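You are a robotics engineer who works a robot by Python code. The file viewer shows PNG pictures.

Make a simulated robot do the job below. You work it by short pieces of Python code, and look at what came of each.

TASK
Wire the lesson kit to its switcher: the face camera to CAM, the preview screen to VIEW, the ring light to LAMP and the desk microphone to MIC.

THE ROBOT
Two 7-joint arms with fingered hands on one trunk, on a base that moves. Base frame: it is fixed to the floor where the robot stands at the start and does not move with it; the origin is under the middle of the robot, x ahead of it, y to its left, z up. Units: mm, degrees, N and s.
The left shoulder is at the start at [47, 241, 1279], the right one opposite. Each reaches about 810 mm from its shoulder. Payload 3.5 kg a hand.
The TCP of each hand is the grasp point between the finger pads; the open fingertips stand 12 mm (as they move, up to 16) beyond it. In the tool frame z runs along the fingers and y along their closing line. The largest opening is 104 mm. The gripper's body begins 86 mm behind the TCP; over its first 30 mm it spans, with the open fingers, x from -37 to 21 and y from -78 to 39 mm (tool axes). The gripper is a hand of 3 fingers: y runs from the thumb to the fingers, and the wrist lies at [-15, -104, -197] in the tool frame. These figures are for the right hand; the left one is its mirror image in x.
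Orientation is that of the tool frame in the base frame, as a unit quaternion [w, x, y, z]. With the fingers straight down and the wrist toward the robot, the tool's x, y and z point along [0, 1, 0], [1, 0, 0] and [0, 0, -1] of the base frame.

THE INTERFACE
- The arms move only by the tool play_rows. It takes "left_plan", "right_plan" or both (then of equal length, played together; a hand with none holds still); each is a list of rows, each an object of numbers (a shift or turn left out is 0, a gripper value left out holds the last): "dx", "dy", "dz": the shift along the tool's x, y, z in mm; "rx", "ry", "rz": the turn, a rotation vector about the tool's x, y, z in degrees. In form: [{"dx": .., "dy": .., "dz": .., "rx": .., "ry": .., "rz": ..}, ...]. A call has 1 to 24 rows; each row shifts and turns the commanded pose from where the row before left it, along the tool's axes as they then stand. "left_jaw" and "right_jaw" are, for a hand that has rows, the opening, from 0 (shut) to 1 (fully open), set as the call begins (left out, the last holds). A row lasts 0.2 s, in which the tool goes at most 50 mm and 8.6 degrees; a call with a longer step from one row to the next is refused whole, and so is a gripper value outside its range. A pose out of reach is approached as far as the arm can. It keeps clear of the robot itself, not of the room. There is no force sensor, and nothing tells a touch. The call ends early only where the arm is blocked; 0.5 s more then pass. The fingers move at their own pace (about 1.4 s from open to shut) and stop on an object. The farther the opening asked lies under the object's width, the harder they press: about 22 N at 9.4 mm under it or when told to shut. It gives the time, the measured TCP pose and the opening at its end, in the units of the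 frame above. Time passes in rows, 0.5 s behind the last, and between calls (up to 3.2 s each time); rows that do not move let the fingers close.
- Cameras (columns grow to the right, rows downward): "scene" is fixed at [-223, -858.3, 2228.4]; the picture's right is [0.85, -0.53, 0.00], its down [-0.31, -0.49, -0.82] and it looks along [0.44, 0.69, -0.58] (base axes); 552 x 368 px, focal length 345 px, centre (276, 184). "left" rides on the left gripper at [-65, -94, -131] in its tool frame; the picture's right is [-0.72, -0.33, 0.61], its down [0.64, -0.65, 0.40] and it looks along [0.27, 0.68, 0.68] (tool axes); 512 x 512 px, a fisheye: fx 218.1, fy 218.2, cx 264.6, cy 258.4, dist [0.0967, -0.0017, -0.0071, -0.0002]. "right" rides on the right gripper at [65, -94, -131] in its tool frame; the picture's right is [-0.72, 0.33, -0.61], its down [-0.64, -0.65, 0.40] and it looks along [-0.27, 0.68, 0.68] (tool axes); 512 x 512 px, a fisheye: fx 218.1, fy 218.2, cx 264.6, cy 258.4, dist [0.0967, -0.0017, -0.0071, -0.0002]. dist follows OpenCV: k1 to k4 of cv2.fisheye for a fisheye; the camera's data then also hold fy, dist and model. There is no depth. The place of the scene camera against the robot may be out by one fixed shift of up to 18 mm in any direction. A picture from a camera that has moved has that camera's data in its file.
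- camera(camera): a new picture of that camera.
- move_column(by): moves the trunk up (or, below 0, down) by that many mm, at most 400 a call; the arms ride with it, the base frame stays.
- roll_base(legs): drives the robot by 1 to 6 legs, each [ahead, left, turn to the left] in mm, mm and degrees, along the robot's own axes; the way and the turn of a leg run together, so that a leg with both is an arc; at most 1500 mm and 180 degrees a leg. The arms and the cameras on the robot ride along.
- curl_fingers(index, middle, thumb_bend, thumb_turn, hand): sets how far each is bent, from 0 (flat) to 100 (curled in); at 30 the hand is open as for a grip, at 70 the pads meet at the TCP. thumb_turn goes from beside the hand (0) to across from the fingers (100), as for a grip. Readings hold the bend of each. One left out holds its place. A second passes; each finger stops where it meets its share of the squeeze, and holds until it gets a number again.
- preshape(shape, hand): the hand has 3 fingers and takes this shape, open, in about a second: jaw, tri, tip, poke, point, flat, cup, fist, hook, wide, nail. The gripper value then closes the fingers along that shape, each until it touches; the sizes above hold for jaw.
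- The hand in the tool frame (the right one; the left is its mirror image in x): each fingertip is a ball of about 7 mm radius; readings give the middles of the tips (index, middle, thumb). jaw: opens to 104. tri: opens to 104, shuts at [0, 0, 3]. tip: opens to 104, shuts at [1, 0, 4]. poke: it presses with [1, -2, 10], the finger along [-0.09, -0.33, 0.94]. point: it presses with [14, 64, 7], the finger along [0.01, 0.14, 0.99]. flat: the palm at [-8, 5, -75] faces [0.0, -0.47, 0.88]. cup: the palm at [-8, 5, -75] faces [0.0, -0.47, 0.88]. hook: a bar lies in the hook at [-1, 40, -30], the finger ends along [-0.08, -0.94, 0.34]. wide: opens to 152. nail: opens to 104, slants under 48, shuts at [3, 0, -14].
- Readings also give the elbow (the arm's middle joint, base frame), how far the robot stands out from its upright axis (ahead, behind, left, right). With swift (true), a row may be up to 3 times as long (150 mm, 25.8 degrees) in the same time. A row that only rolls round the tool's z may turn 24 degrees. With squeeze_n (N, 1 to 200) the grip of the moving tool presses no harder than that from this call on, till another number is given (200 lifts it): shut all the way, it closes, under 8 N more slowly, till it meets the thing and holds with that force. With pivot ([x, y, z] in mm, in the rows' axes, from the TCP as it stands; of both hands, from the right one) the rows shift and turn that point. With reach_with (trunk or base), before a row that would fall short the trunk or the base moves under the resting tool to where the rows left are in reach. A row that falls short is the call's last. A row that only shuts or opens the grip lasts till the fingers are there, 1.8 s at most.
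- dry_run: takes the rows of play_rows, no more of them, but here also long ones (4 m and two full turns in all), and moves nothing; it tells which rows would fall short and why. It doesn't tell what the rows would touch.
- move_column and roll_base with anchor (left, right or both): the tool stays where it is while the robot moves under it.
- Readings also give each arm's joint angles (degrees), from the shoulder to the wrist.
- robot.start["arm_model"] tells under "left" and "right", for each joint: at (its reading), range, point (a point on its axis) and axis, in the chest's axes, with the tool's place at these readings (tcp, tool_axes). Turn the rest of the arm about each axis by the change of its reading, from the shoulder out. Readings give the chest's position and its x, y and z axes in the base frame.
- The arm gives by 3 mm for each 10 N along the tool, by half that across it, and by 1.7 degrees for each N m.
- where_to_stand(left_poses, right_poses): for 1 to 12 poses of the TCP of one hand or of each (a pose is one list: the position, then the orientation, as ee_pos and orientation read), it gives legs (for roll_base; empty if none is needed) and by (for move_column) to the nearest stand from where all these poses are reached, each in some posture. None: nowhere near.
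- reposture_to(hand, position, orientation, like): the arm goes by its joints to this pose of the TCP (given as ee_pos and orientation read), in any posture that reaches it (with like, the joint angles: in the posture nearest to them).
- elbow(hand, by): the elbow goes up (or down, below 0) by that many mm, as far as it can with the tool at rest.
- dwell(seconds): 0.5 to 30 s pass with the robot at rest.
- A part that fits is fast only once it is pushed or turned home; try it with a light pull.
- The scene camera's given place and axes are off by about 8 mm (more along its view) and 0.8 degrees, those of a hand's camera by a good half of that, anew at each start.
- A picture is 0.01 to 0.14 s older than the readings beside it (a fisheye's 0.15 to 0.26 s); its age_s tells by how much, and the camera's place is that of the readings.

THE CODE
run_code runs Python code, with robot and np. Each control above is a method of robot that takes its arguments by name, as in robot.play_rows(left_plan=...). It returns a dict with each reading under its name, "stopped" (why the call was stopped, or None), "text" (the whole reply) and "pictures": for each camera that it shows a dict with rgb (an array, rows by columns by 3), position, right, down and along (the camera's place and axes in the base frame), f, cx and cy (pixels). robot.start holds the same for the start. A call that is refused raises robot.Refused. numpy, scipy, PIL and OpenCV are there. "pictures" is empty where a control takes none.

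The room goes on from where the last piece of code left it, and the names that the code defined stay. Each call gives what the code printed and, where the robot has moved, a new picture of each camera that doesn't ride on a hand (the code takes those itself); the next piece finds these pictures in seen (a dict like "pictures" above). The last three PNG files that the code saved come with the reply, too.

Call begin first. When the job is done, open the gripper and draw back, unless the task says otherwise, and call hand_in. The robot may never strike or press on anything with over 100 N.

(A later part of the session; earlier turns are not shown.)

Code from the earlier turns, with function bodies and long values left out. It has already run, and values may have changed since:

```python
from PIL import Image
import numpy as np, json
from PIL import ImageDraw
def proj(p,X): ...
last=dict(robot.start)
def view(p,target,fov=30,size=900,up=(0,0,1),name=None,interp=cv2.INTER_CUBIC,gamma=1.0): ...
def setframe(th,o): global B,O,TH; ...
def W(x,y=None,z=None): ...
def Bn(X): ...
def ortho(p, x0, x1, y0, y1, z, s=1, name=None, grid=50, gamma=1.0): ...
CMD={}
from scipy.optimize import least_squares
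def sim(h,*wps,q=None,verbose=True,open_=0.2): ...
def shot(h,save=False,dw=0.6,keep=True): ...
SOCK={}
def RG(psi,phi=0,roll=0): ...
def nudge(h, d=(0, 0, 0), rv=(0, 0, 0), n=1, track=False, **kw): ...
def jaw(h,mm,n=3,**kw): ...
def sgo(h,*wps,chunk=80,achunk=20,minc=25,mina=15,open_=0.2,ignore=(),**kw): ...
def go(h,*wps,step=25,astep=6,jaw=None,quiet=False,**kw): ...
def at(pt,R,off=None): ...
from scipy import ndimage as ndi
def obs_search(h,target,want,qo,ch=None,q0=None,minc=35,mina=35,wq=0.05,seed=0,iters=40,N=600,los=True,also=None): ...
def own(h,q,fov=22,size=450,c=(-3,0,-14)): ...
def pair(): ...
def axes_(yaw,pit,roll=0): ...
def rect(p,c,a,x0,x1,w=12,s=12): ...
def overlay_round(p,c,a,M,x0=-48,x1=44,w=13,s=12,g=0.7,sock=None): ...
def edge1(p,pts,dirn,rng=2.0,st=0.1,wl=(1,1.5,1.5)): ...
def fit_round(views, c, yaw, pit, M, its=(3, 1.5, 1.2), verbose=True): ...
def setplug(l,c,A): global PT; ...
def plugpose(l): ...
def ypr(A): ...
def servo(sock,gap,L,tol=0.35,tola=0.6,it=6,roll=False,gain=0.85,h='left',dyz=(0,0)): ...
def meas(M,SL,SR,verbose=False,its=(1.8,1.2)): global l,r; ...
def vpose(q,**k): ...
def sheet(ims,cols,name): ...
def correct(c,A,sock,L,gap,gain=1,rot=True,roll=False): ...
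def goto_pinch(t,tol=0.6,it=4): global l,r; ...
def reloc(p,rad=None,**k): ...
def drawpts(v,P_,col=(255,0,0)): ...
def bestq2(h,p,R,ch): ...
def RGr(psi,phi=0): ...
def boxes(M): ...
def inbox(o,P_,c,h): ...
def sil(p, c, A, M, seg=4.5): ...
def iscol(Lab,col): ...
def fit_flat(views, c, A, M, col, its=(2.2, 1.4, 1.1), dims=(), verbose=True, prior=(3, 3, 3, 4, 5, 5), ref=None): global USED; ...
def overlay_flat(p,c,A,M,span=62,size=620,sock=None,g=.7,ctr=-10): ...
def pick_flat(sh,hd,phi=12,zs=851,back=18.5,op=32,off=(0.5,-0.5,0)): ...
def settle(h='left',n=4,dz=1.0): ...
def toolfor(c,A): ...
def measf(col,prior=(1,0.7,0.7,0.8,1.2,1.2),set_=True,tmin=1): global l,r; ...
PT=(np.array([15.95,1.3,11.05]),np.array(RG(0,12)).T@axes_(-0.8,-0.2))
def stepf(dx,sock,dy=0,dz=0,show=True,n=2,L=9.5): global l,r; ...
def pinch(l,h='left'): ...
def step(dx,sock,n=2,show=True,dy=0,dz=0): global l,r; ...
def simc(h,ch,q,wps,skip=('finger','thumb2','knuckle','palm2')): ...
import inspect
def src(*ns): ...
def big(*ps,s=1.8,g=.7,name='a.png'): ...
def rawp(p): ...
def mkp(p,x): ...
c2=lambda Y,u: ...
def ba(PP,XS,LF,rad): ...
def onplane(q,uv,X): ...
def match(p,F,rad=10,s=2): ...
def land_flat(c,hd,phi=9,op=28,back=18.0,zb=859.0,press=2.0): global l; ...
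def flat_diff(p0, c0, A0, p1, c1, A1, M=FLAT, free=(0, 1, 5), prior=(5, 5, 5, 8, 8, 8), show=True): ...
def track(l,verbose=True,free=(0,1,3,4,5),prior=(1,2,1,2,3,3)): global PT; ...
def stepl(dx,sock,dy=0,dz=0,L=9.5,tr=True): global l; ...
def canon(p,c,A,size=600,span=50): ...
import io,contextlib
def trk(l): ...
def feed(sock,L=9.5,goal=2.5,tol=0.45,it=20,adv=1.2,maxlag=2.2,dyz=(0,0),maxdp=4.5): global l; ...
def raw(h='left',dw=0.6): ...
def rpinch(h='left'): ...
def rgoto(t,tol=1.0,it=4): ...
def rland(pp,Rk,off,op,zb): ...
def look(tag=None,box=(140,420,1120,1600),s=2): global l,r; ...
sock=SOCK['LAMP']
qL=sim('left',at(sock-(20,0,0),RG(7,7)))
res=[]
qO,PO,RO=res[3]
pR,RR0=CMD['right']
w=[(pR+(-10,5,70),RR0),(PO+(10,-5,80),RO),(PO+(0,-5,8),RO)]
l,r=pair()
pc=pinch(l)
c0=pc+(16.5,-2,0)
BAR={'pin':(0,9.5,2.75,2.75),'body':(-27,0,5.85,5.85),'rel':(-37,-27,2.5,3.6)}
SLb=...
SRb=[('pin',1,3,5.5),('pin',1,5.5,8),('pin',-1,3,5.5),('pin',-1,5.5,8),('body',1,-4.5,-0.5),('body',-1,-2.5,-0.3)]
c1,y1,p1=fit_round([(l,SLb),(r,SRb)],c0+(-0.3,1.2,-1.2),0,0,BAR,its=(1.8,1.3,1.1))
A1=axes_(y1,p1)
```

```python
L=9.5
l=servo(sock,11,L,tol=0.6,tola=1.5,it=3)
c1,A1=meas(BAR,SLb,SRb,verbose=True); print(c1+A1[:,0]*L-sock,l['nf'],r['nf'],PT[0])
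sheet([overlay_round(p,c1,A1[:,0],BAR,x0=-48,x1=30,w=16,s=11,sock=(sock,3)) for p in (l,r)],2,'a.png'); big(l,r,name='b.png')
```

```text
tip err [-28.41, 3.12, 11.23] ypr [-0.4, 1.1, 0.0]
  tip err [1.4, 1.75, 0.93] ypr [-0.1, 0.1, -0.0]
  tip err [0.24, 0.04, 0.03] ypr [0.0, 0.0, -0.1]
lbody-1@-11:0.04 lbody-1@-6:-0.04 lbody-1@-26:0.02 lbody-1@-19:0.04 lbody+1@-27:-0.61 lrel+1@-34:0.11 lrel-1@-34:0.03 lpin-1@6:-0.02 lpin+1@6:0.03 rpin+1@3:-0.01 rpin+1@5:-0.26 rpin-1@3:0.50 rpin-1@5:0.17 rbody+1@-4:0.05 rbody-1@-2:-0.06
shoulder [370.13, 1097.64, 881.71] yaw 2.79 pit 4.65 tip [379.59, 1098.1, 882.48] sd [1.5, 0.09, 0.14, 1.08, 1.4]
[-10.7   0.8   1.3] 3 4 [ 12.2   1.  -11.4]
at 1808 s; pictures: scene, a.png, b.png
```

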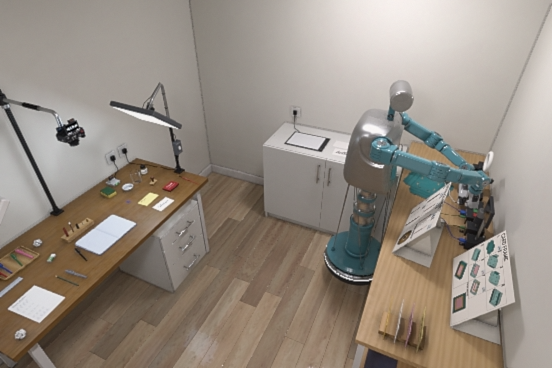

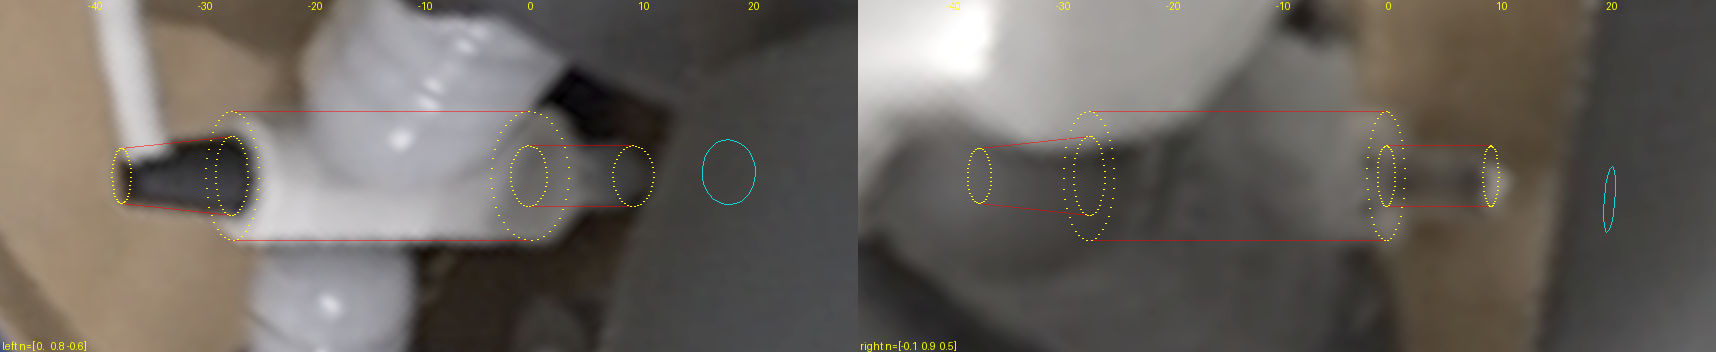

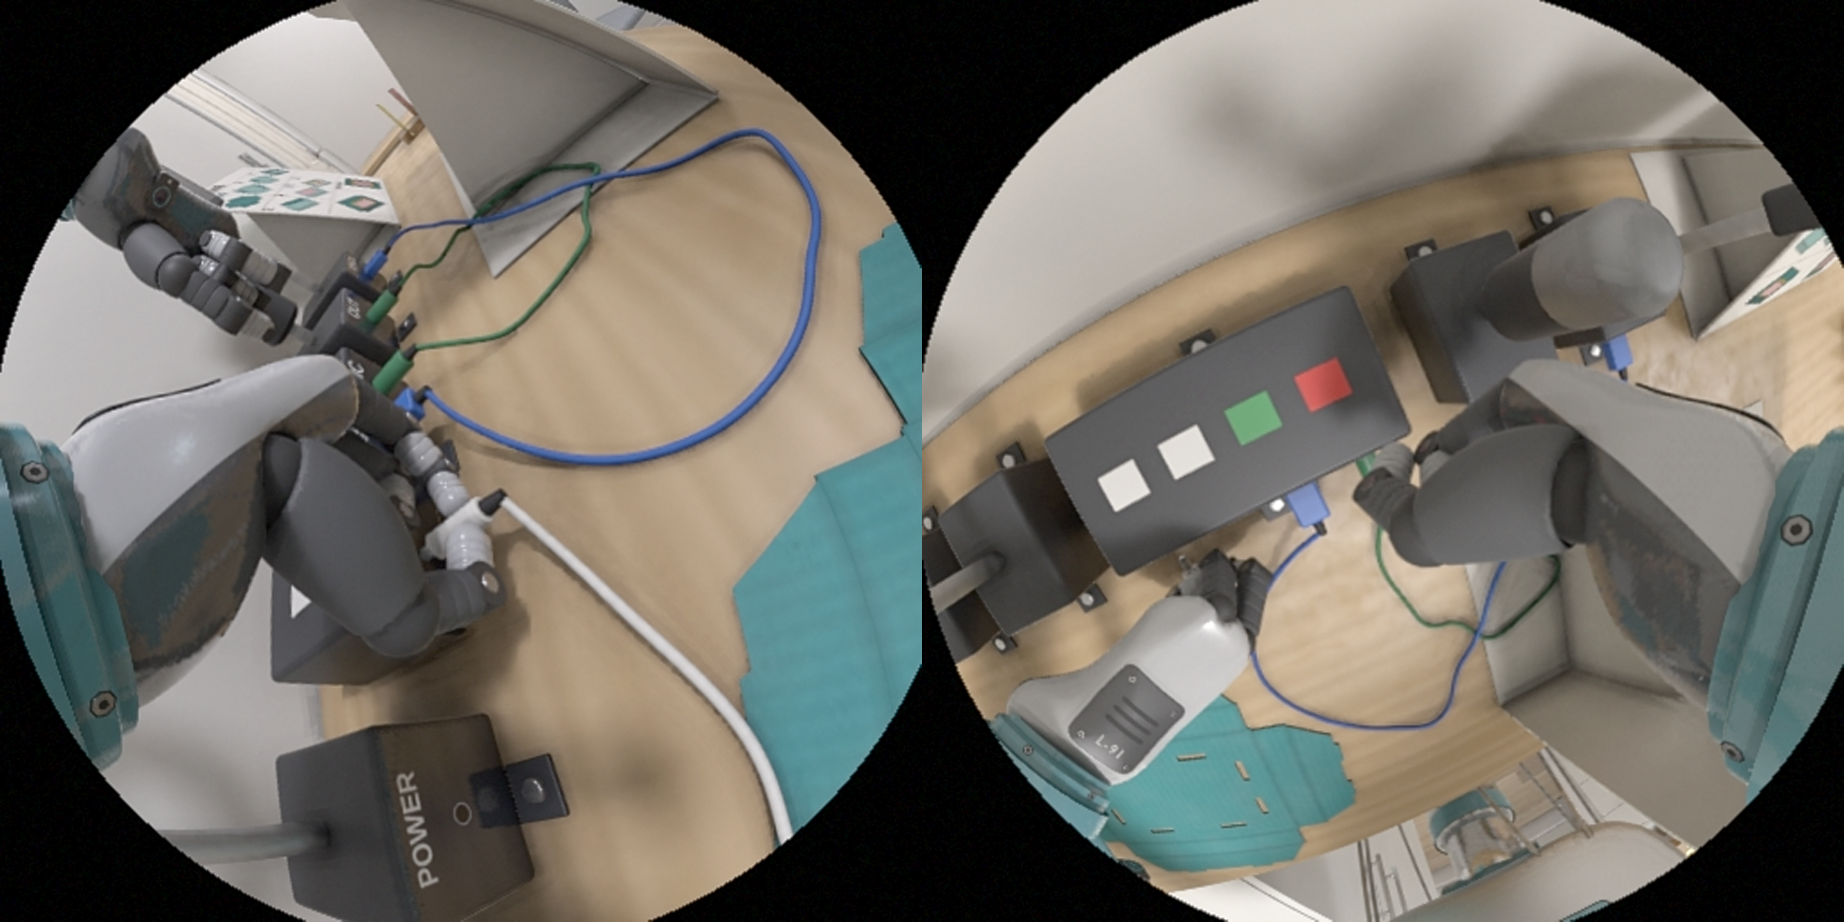

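```python
s_=inspect.getsource(fit_round).replace('def fit_round(views,c,yaw,pit,M,its=(3,1.5,1.2),verbose=True):','def fit_round2(views,c,yaw,pit,M,its=(3,1.5,1.2),verbose=True,prior=(1.5,3,3,5,5)):').replace('np.array([1.5,3,3,5,5])','np.array(prior,float)')
exec(s_)
c1=sock+(-10.7-L,0.3,0.5); setplug(l,c1,axes_(0.5,0.8)); PT_ref=PT
SLb2=[('body',-1,-11,-6),('body',-1,-6,-1),('body',-1,-26,-19),('body',-1,-19,-13),('rel',1,-34,-31),('rel',-1,-34,-31)]
def trkr(l,M=None,S=None):
    global PT
    M=BAR if M is None else M; S=SLb2 if S is None else S
    P,R=vpose(l); cp=P+R@PT_ref[0]; Ap=R@PT_ref[1]; c,A,_=plugpose(l); y=ypr(A)
    with contextlib.redirect_stdout(io.StringIO()): c,yy,pp=fit_round2([(l,S)],c,y[0],y[1],M,its=(1.8,1.2),prior=(0.3,1.5,0.5,2,2))
    A=axes_(yy,pp); setplug(l,c,A)
    print('tip',np.round(c+A[:,0]*M['pin'][1]-sock,2).tolist(),'yp',np.round([yy,pp],1).tolist(),'| vs ref',np.round(c-cp,2).tolist(),np.round((ypr(A)-ypr(Ap))[:2],1).tolist(),'w',last['left_width'],'lag',np.round(P-CMD['left'][0],1).tolist(),l['nf']); return c,A
def feed(sock,tk,L=9.5,goal=2.5,tol=0.45,it=20,adv=1.2,maxlag=2.2,dyz=(0,0),maxdp=4.5):
    global l
    lagx=None; p0=None
    for k in range(it):
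        l=reloc(shot('left',keep=False,dw=0.5)); c,A=tk(l); e=c+A[:,0]*L-sock-np.r_[0,dyz]; lg=(vpose(l)[0]-CMD['left'][0])[0]
        if lagx is None or e[0]<-1: lagx=lg if lagx is None else 0.5*(lagx+lg); p0=A[:,0]
        if e[0]>goal or lg-lagx<-maxlag or np.degrees(np.arccos(min(1,p0@A[:,0])))>maxdp: break
        ok=np.abs(e[1:]).max()<tol
        dx=min(3,-2.5-e[0]) if e[0]<-3.7 else adv if (ok or e[0]>0.2) else (min(adv,-1.5-e[0]) if e[0]<-2 else (0 if e[0]<-0.6 else -1.0))
        g=0.5 if e[0]<0.2 else 0
        nudge('left',(dx,-g*e[1],-g*e[2]),n=2,track=True)
    return c,A
c,A=feed(sock,trkr,goal=2.5)
l,r=pair(); sheet([overlay_round(p,c,A[:,0],BAR,x0=-48,x1=30,w=16,s=11,sock=(sock,3)) for p in (l,r)],2,'a.png')
```

```text
tip [-10.72, 0.18, 0.65] yp [-0.2, 1.4] | vs ref [-0.0, -0.08, 0.01] [-0.6, 0.5] w 7.1 lag [2.4, 1.7, 1.2] 4
tip [-7.69, -1.28, 0.19] yp [-0.2, 1.3] | vs ref [0.0, -0.16, 0.01] [-0.7, 0.5] w 7.1 lag [2.4, 0.4, 1.1] 3
tip [-4.28, 0.35, 0.01] yp [-0.2, 1.3] | vs ref [0.0, -0.11, 0.01] [-0.6, 0.5] w 7.1 lag [2.9, 1.3, 1.0] 2
tip [-2.9, -0.09, -0.23] yp [-0.2, 1.3] | vs ref [0.0, -0.15, 0.01] [-0.7, 0.6] w 7.1 lag [2.4, 1.1, 0.8] 2
tip [-2.24, 0.35, 0.64] yp [-0.3, 1.3] | vs ref [0.0, -0.14, 0.01] [-0.7, 0.6] w 7.1 lag [1.9, 1.5, 1.5] 3
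tip [-0.99, -0.05, 0.63] yp [-0.3, 1.4] | vs ref [0.0, -0.15, 0.01] [-0.7, 0.6] w 7.1 lag [2.4, 1.3, 1.8] 3
tip [-1.47, 0.77, 0.59] yp [-0.2, 1.3] | vs ref [0.0, -0.11, 0.01] [-0.6, 0.5] w 7.1 lag [1.9, 2.1, 2.1] 3
tip [-1.11, -0.09, -0.38] yp [-0.2, 1.4] | vs ref [0.0, -0.12, 0.01] [-0.7, 0.5] w 7.1 lag [2.3, 1.6, 1.4] 3
tip [-0.68, -0.55, 0.1] yp [-1.4, 2.2] | vs ref [0.0, -0.62, 0.05] [-1.9, 1.4] w 7.1 lag [1.5, 1.8, 1.5] 2
tip [-0.13, -0.78, -0.08] yp [-0.4, 1.5] | vs ref [0.01, -0.16, 0.02] [-0.9, 0.7] w 7.0 lag [2.1, 0.6, 1.6] 2
tip [-1.8, 0.36, 0.45] yp [-0.4, 1.4] | vs ref [0.0, -0.12, 0.01] [-0.8, 0.7] w 7.1 lag [1.4, 1.4, 2.1] 2
tip [-0.62, -0.46, 0.1] yp [-1.9, 2.6] | vs ref [0.01, -1.41, 0.11] [-2.3, 1.8] w 6.2 lag [1.4, 2.3, 1.7] 2
tip [-0.59, -0.43, 0.13] yp [-2.2, 2.8] | vs ref [0.0, -1.43, 0.11] [-2.6, 2.0] w 6.1 lag [1.4, 2.2, 1.7] 2
tip [0.49, -0.62, -0.05] yp [-1.5, 2.3] | vs ref [0.01, -1.09, 0.09] [-2.0, 1.6] w 6.0 lag [1.3, 1.3, 1.7] 2
tip [1.78, -0.86, -0.45] yp [-2.7, 3.2] | vs ref [0.0, -0.95, 0.08] [-3.1, 2.3] w 6.0 lag [1.4, 1.1, 1.1] 3
tip [2.13, -1.23, -0.69] yp [-2.1, 2.8] | vs ref [0.01, -0.86, 0.07] [-2.4, 1.9] w 6.3 lag [0.6, 0.6, 1.0] 3
tip [2.53, -1.33, -0.85] yp [-1.7, 2.5] | vs ref [0.0, -0.62, 0.05] [-1.9, 1.5] w 6.4 lag [-0.2, 0.2, 0.9] 3
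at 1827 s; pictures: scene, a.png
```

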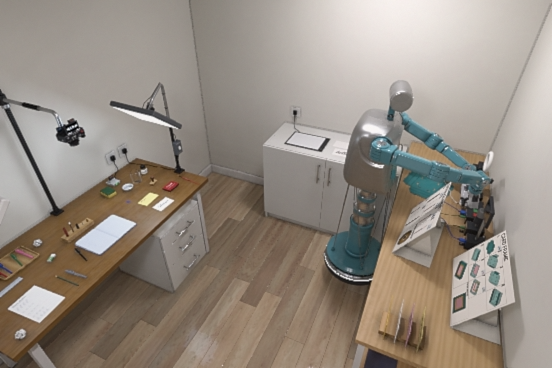

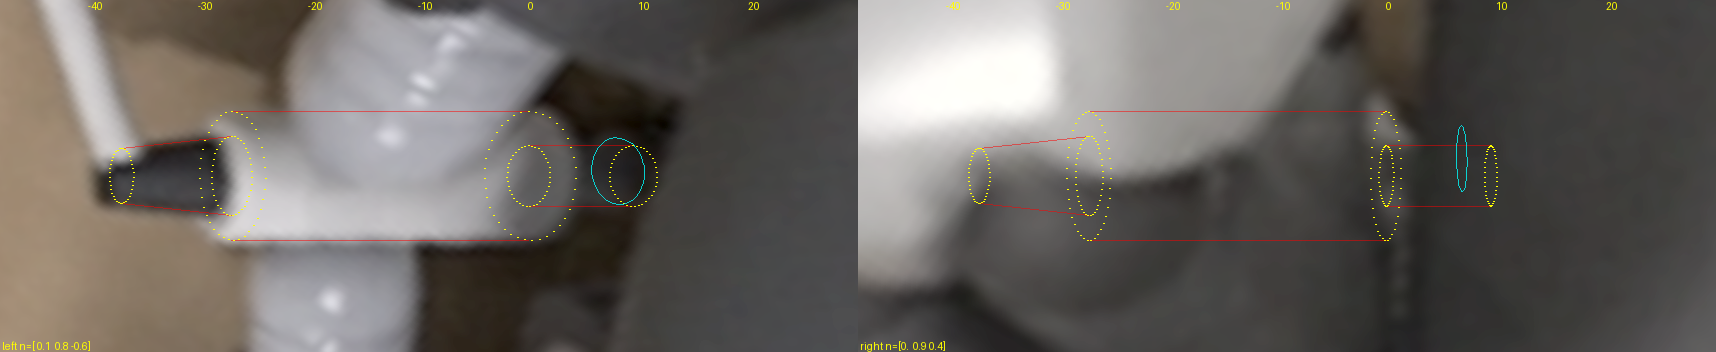

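```python
ls=[reloc(shot('left',keep=False,dw=0)) for _ in range(4)]
la=dict(ls[0]); la['rgb']=np.mean([p['rgb'].astype(float) for p in ls],0).astype(np.uint8)
def zoom(p,c,fov=12,size=800,lo=None,hi=None):
    v=view(p,W(c),fov,size,up=B@np.array([0,0,1.]))['rgb'].astype(float); lo=np.percentile(v,1) if lo is None else lo; hi=np.percentile(v,85) if hi is None else hi
    return (255*np.clip((v-lo)/(hi-lo),0,1)**.7).astype(np.uint8)
v=view(la,W(sock+(-4,0,0)),12,800,up=B@np.array([0,0,1.])); I=Image.fromarray(zoom(la,sock+(-4,0,0))); d=ImageDraw.Draw(I,'RGBA'); th=np.linspace(0,2*np.pi,30)
for u in proj(v,W(sock+3.6*np.stack([0*th,np.cos(th),np.sin(th)],1))): d.ellipse([u[0]-1,u[1]-1,u[0]+1,u[1]+1],fill=(0,255,255))
sheet([np.array(I),zoom(la,SOCK['POWER']+(-4,0,0))],2,'a.png')
```

```text
at 1827 s; pictures: a.png
```

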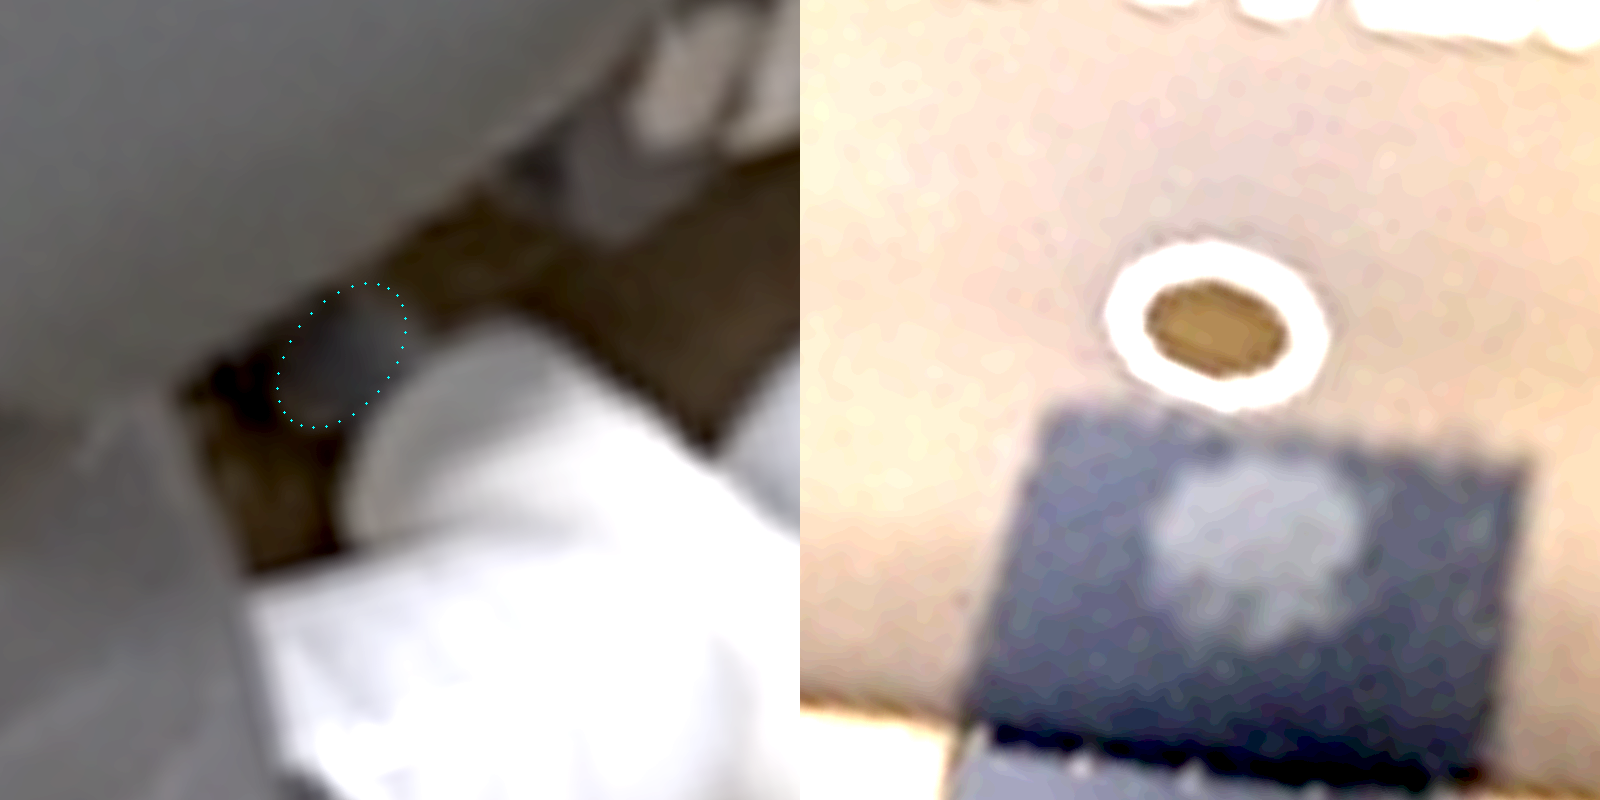

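```python
SLb2=[('body',-1,-11,-6),('body',-1,-6,-1),('body',-1,-26,-19),('body',-1,-19,-13),('rel',1,-34,-31),('rel',-1,-34,-31),('rel',0,-37,-1),('body',0,0,1)]
def xrel(p,c,A):
    # lengthwise place of the relief's dark area: where it meets the white body, and its end
    a=A[:,0]; im,n=rect(p,c,a,-46,-18,1.2,10); g=im.astype(float).mean((0,2)); d=np.gradient(ndi.gaussian_filter1d(g,3)); xs=-46+np.arange(len(g))/10
    return xs[np.argmax(d*(xs>-33))],xs[np.argmin(d*(xs<-33))]
print('contact',xrel(ls[0],c,A))
nudge('left',(-9,0,0),n=3,track=True); l=reloc(shot('left',keep=False)); c,A=trkr(l,S=SLb2[:6]); print('free',xrel(l,c,A))
go('left',(CMD['left'][0]+(-22,3,8),CMD['left'][1]),step=6,quiet=True)
PT=(PT[0],PT_ref[1]); c1,A1=meas(BAR,SLb,SRb,verbose=True); print(xrel(l,c1,A1)); P,R=vpose(l); print('vs ref',c1+A1[:,0]*L-(P+R@PT_ref[0]+R@PT_ref[1][:,0]*L))
sheet([overlay_round(p,c1,A1[:,0],BAR,x0=-48,x1=30,w=16,s=11) for p in (l,r)],2,'a.png')
```

```text
contact (np.float64(-26.9), np.float64(-39.6))
tip [-4.26, -0.64, -0.28] yp [-3.0, 3.3] | vs ref [0.0, -0.8, 0.06] [-3.4, 2.6] w 5.8 lag [2.0, 1.2, 1.3] 3
free (np.float64(-26.1), np.float64(-38.8))
lbody-1@-11:0.10 lbody-1@-6:-0.07 lbody-1@-26:0.10 lbody-1@-19:0.10 lbody+1@-27:-0.68 lrel+1@-34:0.12 lrel-1@-34:-0.07 lpin-1@6:-0.26 lpin+1@6:0.17 rpin+1@3:-0.63 rpin+1@5:0.31 rpin-1@3:0.08 rpin-1@5:-0.05 rbody+1@-4:0.06 rbody-1@-2:-0.02
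shoulder [355.35, 1101.82, 888.21] yaw 0.87 pit 6.72 tip [364.78, 1101.96, 889.32] sd [1.5, 0.08, 0.16, 0.74, 1.0]
(np.float64(-25.7), np.float64(-37.9))
vs ref [-0.1  0.2  1.8]
at 1830 s; pictures: scene, a.png
```

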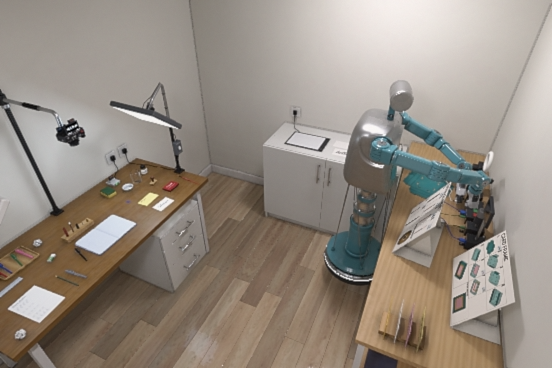

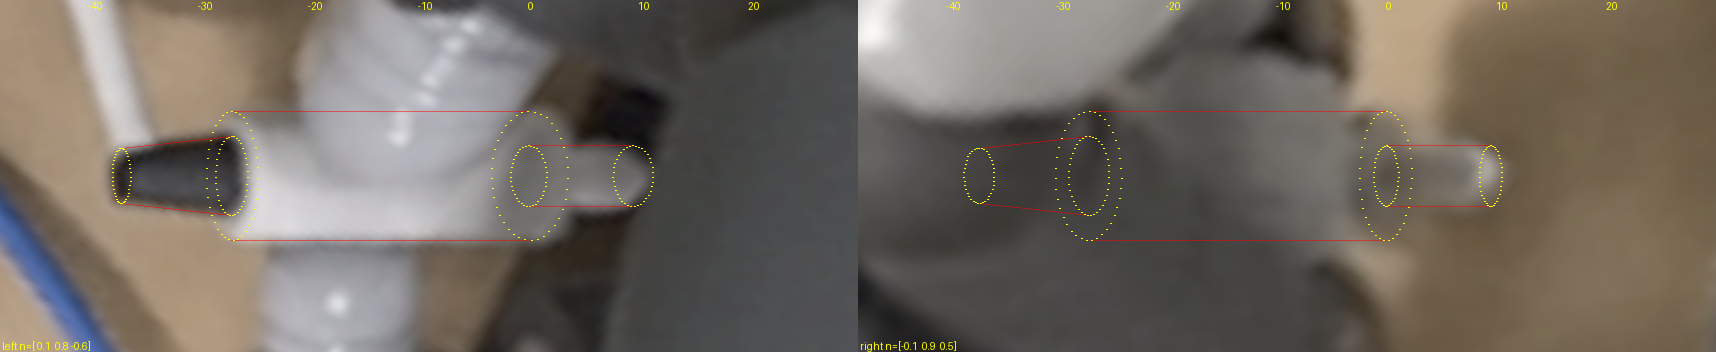

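```python
jaw('left',0,4,squeeze_n=9); print(last['left_width'])
c1,A1=meas(BAR,SLb,SRb,verbose=True,its=(2,1.4,1.1)); print(xrel(l,c1,A1))
o1=[overlay_round(p,c1,A1[:,0],BAR,x0=-48,x1=30,w=16,s=11) for p in (l,r)]; PTa=PT
go('left',(CMD['left'][0]+(-14,0,4),CMD['left'][1]),step=6,quiet=True)
c1,A1=meas(BAR,SLb,SRb,verbose=True,its=(2,1.4,1.1)); print(xrel(l,c1,A1)); PTb=PT
print(PTa[0]+PTa[1][:,0]*L,PTb[0]+PTb[1][:,0]*L)
sheet(o1+[overlay_round(p,c1,A1[:,0],BAR,x0=-48,x1=30,w=16,s=11) for p in (l,r)],2,'a.png')
```

```text
5.9
lbody-1@-11:0.09 lbody-1@-6:-0.09 lbody-1@-26:0.05 lbody-1@-19:0.11 lbody+1@-27:-0.65 lrel+1@-34:0.26 lrel-1@-34:-0.11 lpin-1@6:-0.10 lpin+1@6:0.08 rpin+1@3:-0.52 rpin+1@5:0.16 rpin-1@3:-0.24 rpin-1@5:0.13 rbody+1@-4:-0.08 rbody-1@-2:0.45
shoulder [355.38, 1101.44, 888.36] yaw -0.40 pit 6.33 tip [364.82, 1101.38, 889.41] sd [1.5, 0.09, 0.21, 0.96, 1.34]
(np.float64(-25.8), np.float64(-38.2))
lbody-1@-11:0.01 lbody-1@-6:-0.30 lbody-1@-26:-0.01 lbody-1@-19:0.09 lbody+1@-27:0.07 lrel+1@-34:0.13 lrel-1@-34:-0.25 lpin-1@6:0.14 lpin+1@6:-0.04 rpin+1@3:-0.12 rpin+1@5:0.25 rpin-1@3:0.17 rpin-1@5:-0.46 rbody+1@-4:-0.07 rbody-1@-2:0.07
shoulder [340.55, 1100.78, 892.14] yaw -1.07 pit 5.58 tip [350.0, 1100.6, 893.06] sd [1.5, 0.07, 0.18, 0.85, 1.19]
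(np.float64(-26.0), np.float64(-38.4))
[ 21.7   2.4 -12.3] [ 21.7   2.5 -12.1]
at 1833 s; pictures: scene, a.png
```

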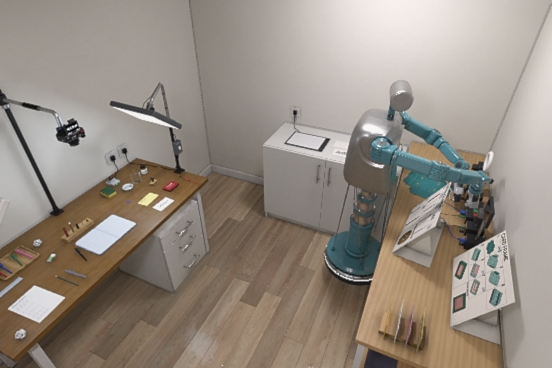

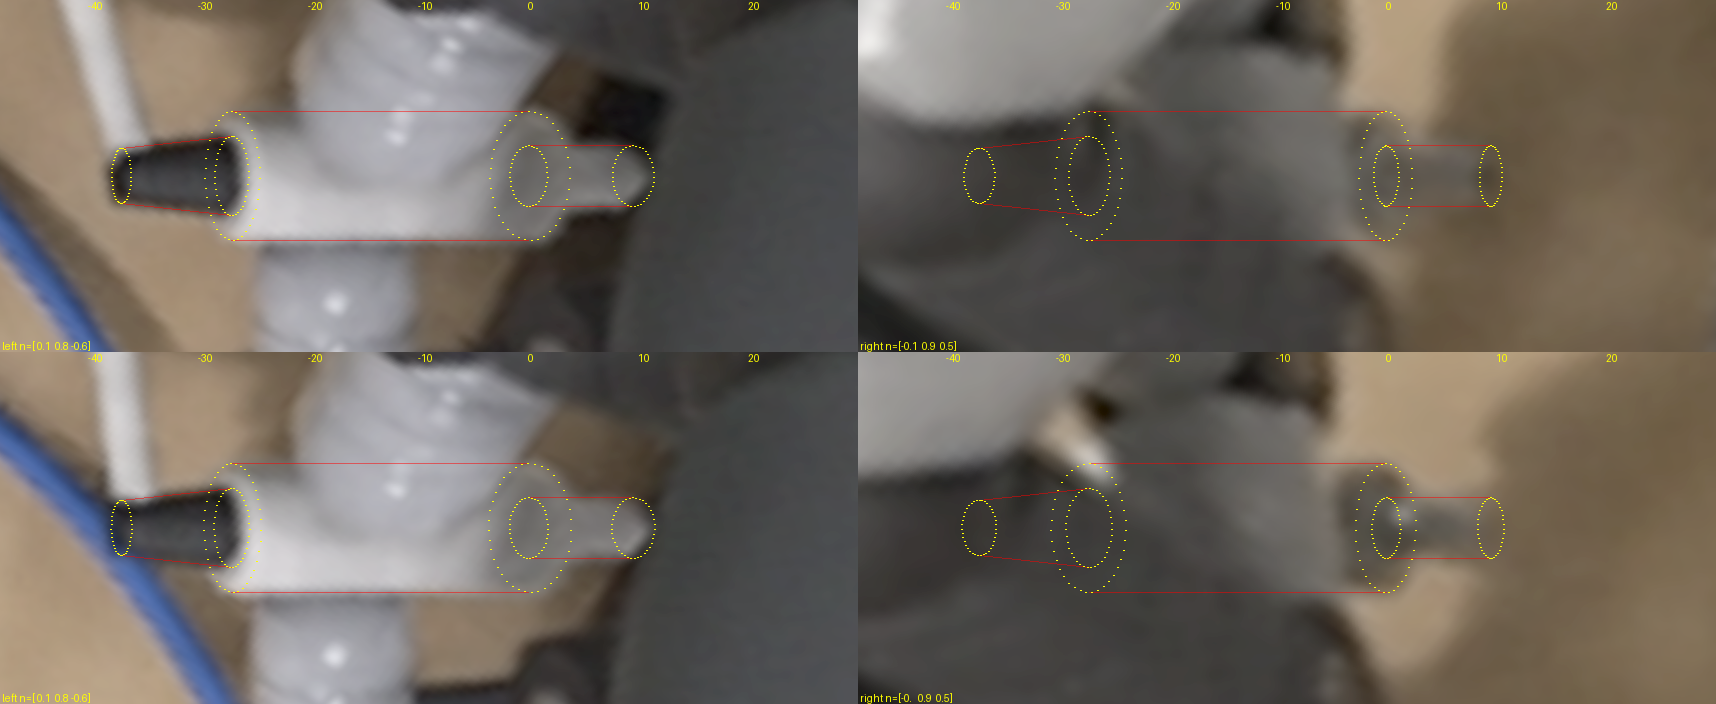

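```python
PT_ref=(0.5*(PTa[0]+PTb[0]),PTb[1]); PT=PT_ref; XR=(-25.9,-38.3); PIV=-16.0; INH=np.zeros(5)
def trkr(l,M=None,S=None,quiet=False):
    global PT,INH
    M=BAR if M is None else M; S=SLb2[:6] if S is None else S
    P,R=vpose(l); c0=P+R@PT_ref[0]; A0=R@PT_ref[1]; y0=ypr(A0); pv=c0+A0[:,0]*PIV; o=Bn(l['position']); x=INH.copy()
    def ps(x): A=axes_(y0[0]+x[3],y0[1]+x[4]); return pv+x[:3]-A[:,0]*PIV,A
    for rng in (2.0,1.3,1.1):
        c,A=ps(x); a=A[:,0]; n=np.cross(a,c-o); n/=np.linalg.norm(n); rows=[];rhs=[];wt=[]
        for sec,sg,xa,xb in S:
            x0,x1,r0,r1=M[sec]; xs=np.linspace(xa,xb,int(abs(xb-xa)*2)+2); rs=r0+(r1-r0)*(xs-x0)/(x1-x0); f=edge1(l,c+xs[:,None]*a+sg*rs[:,None]*n,n,rng)
            if f is None: continue
            xm=xs.mean()-PIV; rows.append(np.r_[n,np.radians(xm)*(n@A[:,1]),np.radians(xm)*(n@A[:,2])]); rhs.append(f[0]); wt.append(min(1,f[1]/8)/0.15)
        xr=xrel(l,c,A); v=(c-o)/np.linalg.norm(c-o); e=a-v*(a@v); e/=(e@a)
        for u,u0 in zip(xr,XR):
            if abs(u-u0)<4: rows.append(np.r_[e,0,0]); rhs.append(u-u0); wt.append(1/0.3)
        rows=np.array(rows);rhs=np.array(rhs);wt=np.array(wt)
        s=least_squares(lambda d:np.r_[(rows@d-rhs)*wt,(x+d)/np.array([2,1.5,0.3,0.7,4])],np.zeros(5),loss='soft_l1',f_scale=1.5); x=x+s.x
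    INH=x; c,A=ps(x); setplug(l,c,A)
    if not quiet: print('tip',np.round(c+A[:,0]*M['pin'][1]-sock,2).tolist(),'yp',np.round(ypr(A)[:2],1).tolist(),'| in hand',np.round(x,2).tolist(),'w',last['left_width'],'lag',np.round(P-CMD['left'][0],1).tolist(),l['nf'])
    return c,A
c,A=trkr(l)
e=sock+(-9,0,0)-(c+A[:,0]*L); go('left',(CMD['left'][0]+e,CMD['left'][1]),step=6,quiet=True)
c,A=feed(sock,trkr,goal=2.0,maxlag=2.5,maxdp=7)
l,r=pair(); sheet([overlay_round(p,c,A[:,0],BAR,x0=-48,x1=30,w=16,s=11,sock=(sock,3)) for p in (l,r)],2,'a.png')
```

```text
tip [-40.44, 3.21, 12.11] yp [-1.1, 5.9] | in hand [-0.09, -0.03, -0.0, -0.02, 0.36] w 5.9 lag [1.9, 1.2, 0.4] 3
tip [-8.7, 0.38, 1.16] yp [-1.0, 6.7] | in hand [-0.15, 0.02, -0.0, -0.05, 1.17] w 5.9 lag [2.3, 1.5, 1.2] 3
tip [-6.06, 0.72, 0.18] yp [-1.0, 4.9] | in hand [-0.74, -0.05, -0.01, 0.03, -0.74] w 5.9 lag [2.5, 2.1, 1.6] 3
tip [-3.52, -0.43, -0.18] yp [-1.0, 4.8] | in hand [-0.76, -0.05, -0.01, 0.03, -0.67] w 5.9 lag [2.0, 1.3, 1.4] 2
tip [-1.61, -0.42, 0.84] yp [-1.1, 5.1] | in hand [-0.85, -0.02, -0.02, 0.02, -0.44] w 5.9 lag [2.8, 1.1, 2.2] 2
tip [-1.53, -0.47, -0.19] yp [-0.9, 4.9] | in hand [-0.81, -0.04, -0.02, 0.03, -0.68] w 5.9 lag [2.9, 0.8, 1.7] 2
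tip [-3.0, 0.16, -0.34] yp [-1.0, 4.8] | in hand [-0.83, -0.04, -0.02, 0.04, -0.85] w 5.9 lag [1.4, 1.2, 1.5] 2
tip [-0.77, 0.64, -0.66] yp [-1.0, 4.9] | in hand [-0.88, 0.06, -0.02, 0.03, -0.64] w 5.8 lag [2.5, 1.7, 0.9] 3
tip [-0.8, 0.8, -0.73] yp [-1.0, 4.9] | in hand [-0.91, 0.07, -0.02, 0.03, -0.61] w 5.8 lag [2.5, 2.1, 0.5] 3
tip [-0.54, -0.39, 0.3] yp [-1.0, 4.8] | in hand [-0.76, 0.04, -0.02, 0.03, -0.8] w 5.8 lag [2.6, 1.4, 1.2] 2
tip [-0.49, -0.28, 0.24] yp [-1.1, 7.0] | in hand [-0.76, 0.14, -0.02, -0.06, 1.4] w 5.8 lag [1.6, 1.2, 0.4] 2
tip [0.12, -0.69, -0.37] yp [-1.0, 4.6] | in hand [-1.11, 0.21, -0.03, 0.04, -1.01] w 5.8 lag [1.2, 0.6, 0.9] 2
tip [0.58, 0.3, 0.92] yp [-1.0, 7.5] | in hand [-0.39, 0.13, -0.01, -0.08, 1.91] w 5.4 lag [2.1, 1.3, 0.7] 2
tip [0.33, 0.36, 0.9] yp [-1.1, 8.2] | in hand [-0.74, 0.18, -0.02, -0.11, 2.59] w 5.4 lag [1.1, 1.4, 0.4] 3
tip [0.94, -0.59, 0.14] yp [-1.3, 5.2] | in hand [-1.06, -0.11, -0.02, 0.02, -0.41] w 5.4 lag [0.6, 0.8, 1.0] 2
tip [1.11, -0.97, -0.35] yp [-1.1, 4.2] | in hand [-1.66, -0.01, -0.03, 0.06, -1.37] w 5.4 lag [0.1, 0.2, 0.9] 2
tip [1.43, -0.7, -0.39] yp [-1.2, 4.7] | in hand [-2.0, -0.04, -0.03, 0.04, -0.96] w 5.6 lag [-0.4, 0.6, 0.7] 3
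tip [1.52, -0.65, -0.32] yp [-1.4, 5.1] | in hand [-2.09, -0.03, -0.03, 0.02, -0.53] w 5.6 lag [-1.4, 0.7, 0.6] 3
at 1854 s; pictures: scene, a.png
```

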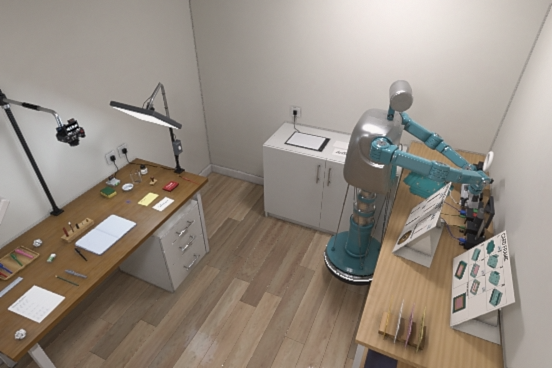

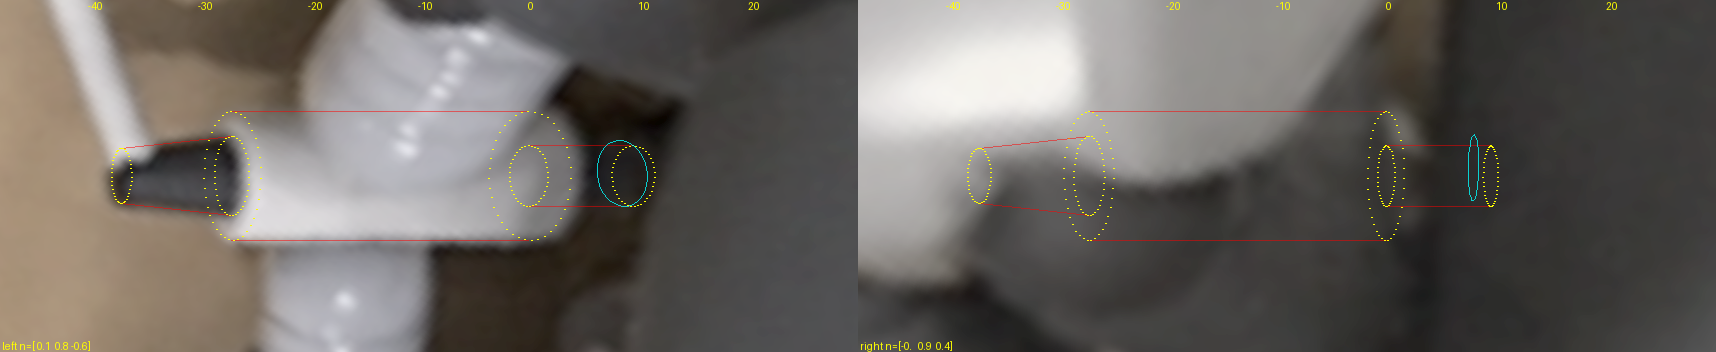

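```python
for d in ((0,0.4,0.9),(0,0.3,0.9),(0,0,0.8),(0.8,0,0.4),(0.8,0,0)):
    nudge('left',d,n=2,track=True); l=reloc(shot('left',keep=False,dw=0.5)); c,A=trkr(l)
l,r=pair(); sheet([overlay_round(p,c,A[:,0],BAR,x0=-48,x1=30,w=16,s=11,sock=(sock,3)) for p in (l,r)]+[zoom(l,sock+(-4,0,0),size=600),zoom(r,sock+(-8,0,0),size=600,fov=14)],2,'a.png')
```

```text
tip [1.55, -0.62, -0.27] yp [-1.4, 5.3] | in hand [-2.07, -0.04, -0.03, 0.02, -0.36] w 5.6 lag [-1.3, 0.3, -0.4] 3
tip [1.72, -0.75, -0.05] yp [-1.4, 4.8] | in hand [-1.72, 0.49, -0.05, 0.03, -0.74] w 5.5 lag [-1.6, -0.7, -0.8] 2
tip [1.73, -0.43, 0.58] yp [-1.3, 4.5] | in hand [-1.43, 0.54, -0.04, 0.04, -1.07] w 5.5 lag [-1.9, -0.4, -0.8] 2
tip [1.73, -0.32, 0.75] yp [-1.4, 4.6] | in hand [-1.43, 0.54, -0.04, 0.04, -0.92] w 5.5 lag [-2.7, -0.3, -1.1] 2
tip [2.3, -0.37, -0.03] yp [-1.5, 4.2] | in hand [-1.76, 0.64, -0.05, 0.05, -1.27] w 5.4 lag [-2.6, -0.3, -1.7] 3
at 1860 s; pictures: scene, a.png
```

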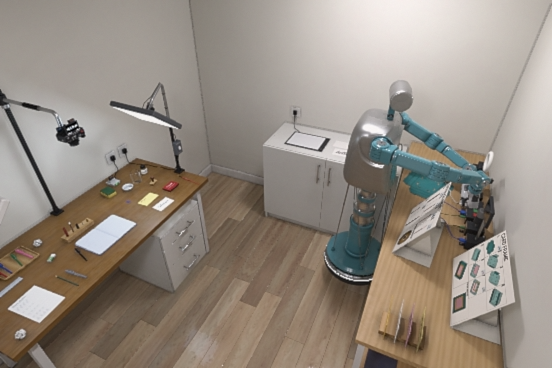

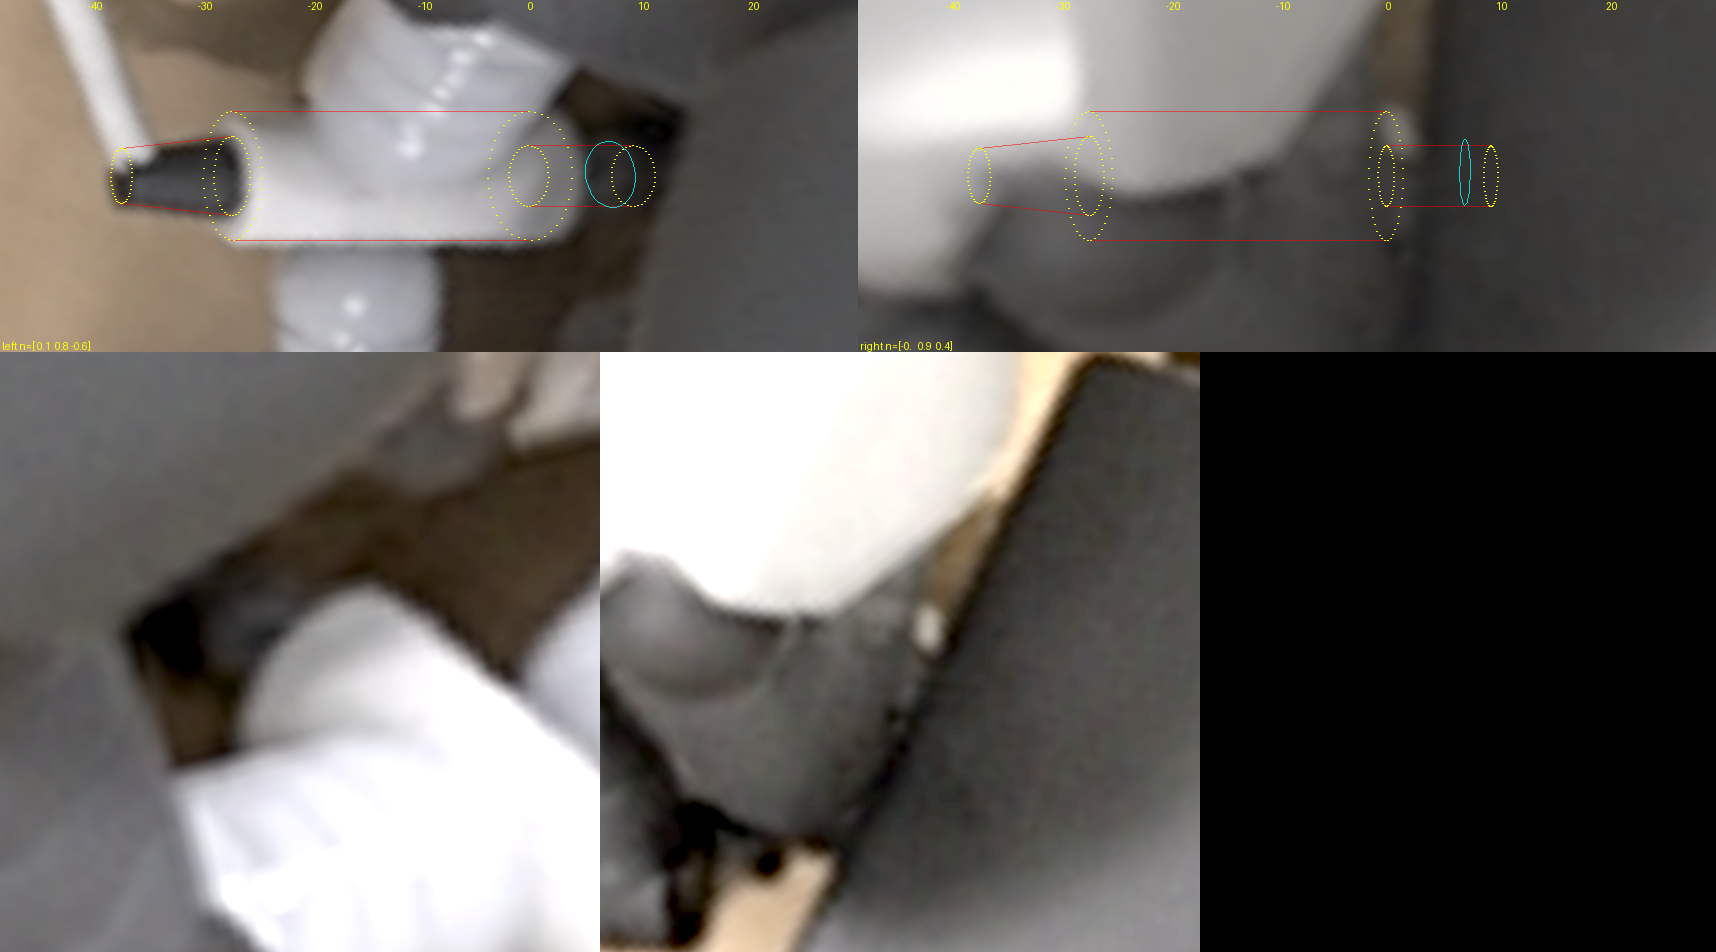

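```python
nudge('left',(-5,0,-1.5),n=2,track=True); nudge('left',(-9,0,0),n=3,track=True); l=reloc(shot('left',keep=False)); c,A=trkr(l)
Rk=RG(5,3)
sgo('left',at((335,1125,885),RG(5,6)),at((322,1150,872),Rk),minc=15,chunk=30,ignore=('table','boxes'),step=8)
l=reloc(shot('left',keep=False)); goto_pinch((322,1150,861.5),tol=1.0)
zs=[pinch(l)[2]]
for k in range(5):
    nudge('left',(0,0,-1.2),track=True); l=reloc(shot('left',keep=False,dw=0.5)); zs.append(pinch(l)[2])
    if k>=1 and zs[-3]-zs[-1]<0.7: break
print(np.round(zs,1)); o0=own('left',l,fov=34,size=600)
jaw('left',24,6,squeeze_n=5); l=reloc(shot('left',keep=False)); o1=own('left',l,fov=34,size=600)
go('left',(CMD['left'][0]+(0,0,30),Rk),step=6,quiet=True); l=reloc(shot('left',keep=False))
sheet([o0,o1,own('left',l,fov=50,size=600)],3,'a.png')
```

```text
tip [-5.65, 1.35, 2.38] yp [-1.1, 6.3] | in hand [-0.63, 1.16, -0.05, -0.03, 0.73] w 5.5 lag [2.5, 0.7, 1.2] 3
left at [ 328.  1149.6  856.5] err [ 2.3 -0.7 -1.7] w 6.2 q [63, 26, -78, 66, 96, -51, -61] min clear (17, 'camhead', 'wrist')
pinch err [-0.   0.1  0.3] 1
[861.8 861.  860.4 860.2 859.3 858.9]
at 1878 s; pictures: scene, a.png
```

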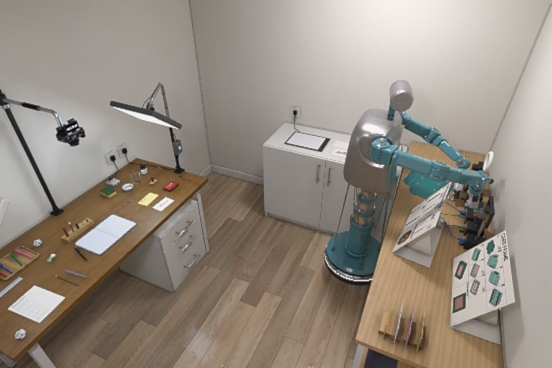

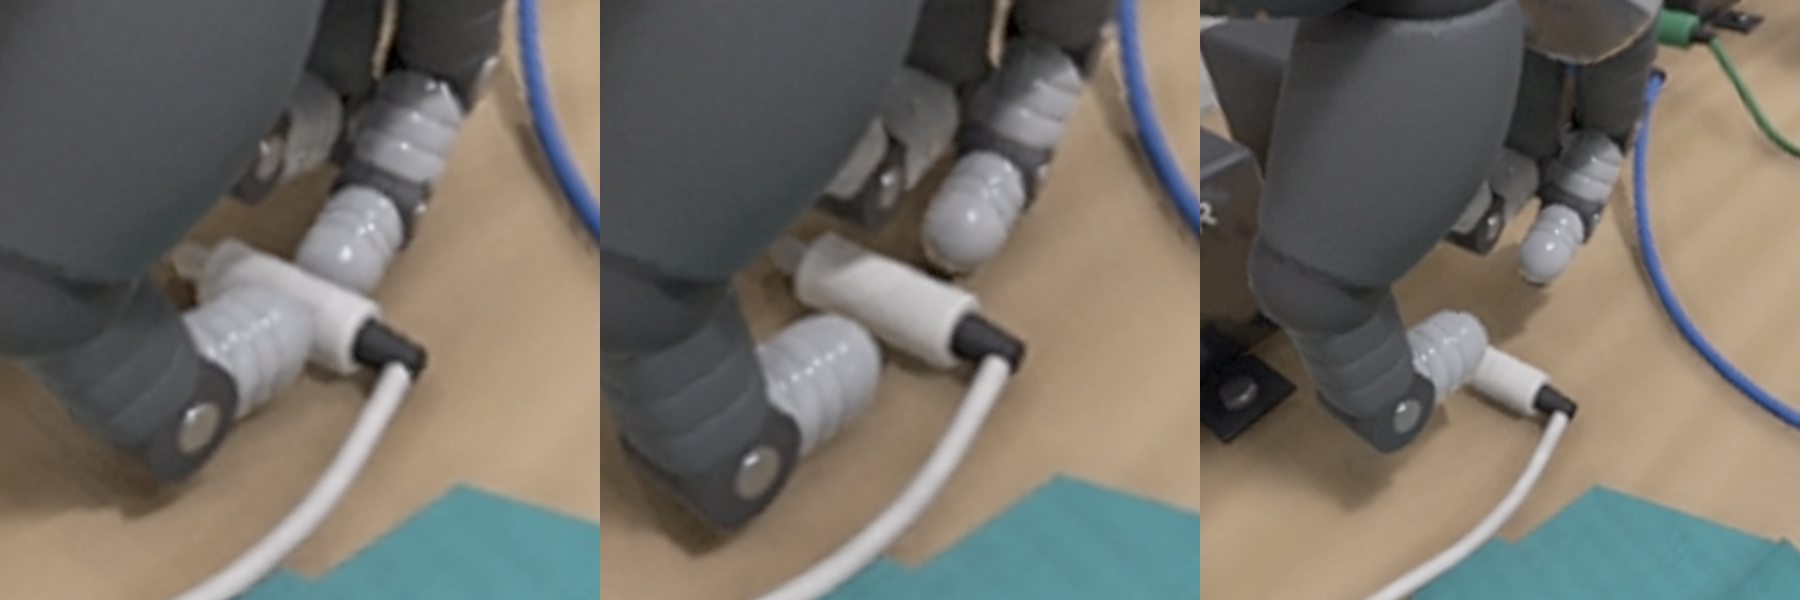

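```python
Rk=RG(3,28)
sim('left',at((330,1125,892),Rk),at((318,1150,860),Rk),at(sock-(19,0,0),Rk))
sgo('left',at((335,1122,892),Rk),minc=15,chunk=30,achunk=10,ignore=('table','boxes'),step=8)
l,r=pair(); print(l['nf'],l['shift'],r['nf'])
sheet([np.array(ortho(p,285,365,1110,1190,858.2,s=8,grid=10,gamma=.8)) for p in (l,r)],2,'a.png'); big(l,name='b.png')
```

```text
[ 339.2 1125.5  881. ] ok q [63, 33, -86, 88, 61, -31, -38] margin 56 clear (33, 'table', 'finger') arms (118, 'knuckle', 'thumb2')
[ 327.2 1150.5  849. ] ok q [60, 36, -87, 87, 62, -26, -42] margin 57 clear (6, 'table', 'finger') arms (159, 'knuckle', 'thumb2')
[ 380.5 1097.8  870.2] ok q [65, 23, -87, 72, 72, -29, -49] margin 46 clear (1, 'boxes', 'finger') arms (95, 'knuckle', 'thumb2')
left at [ 346.5 1124.6  881.7] err [2.3 2.2 0.7] w 25.1 q [62, 32, -83, 86, 63, -32, -41] min clear (45, 'camhead', 'wrist')
2 [ 0.4 -0.3  1.  -0.  -0.  -0. ] 4
at 1882 s; pictures: scene, a.png, b.png
```

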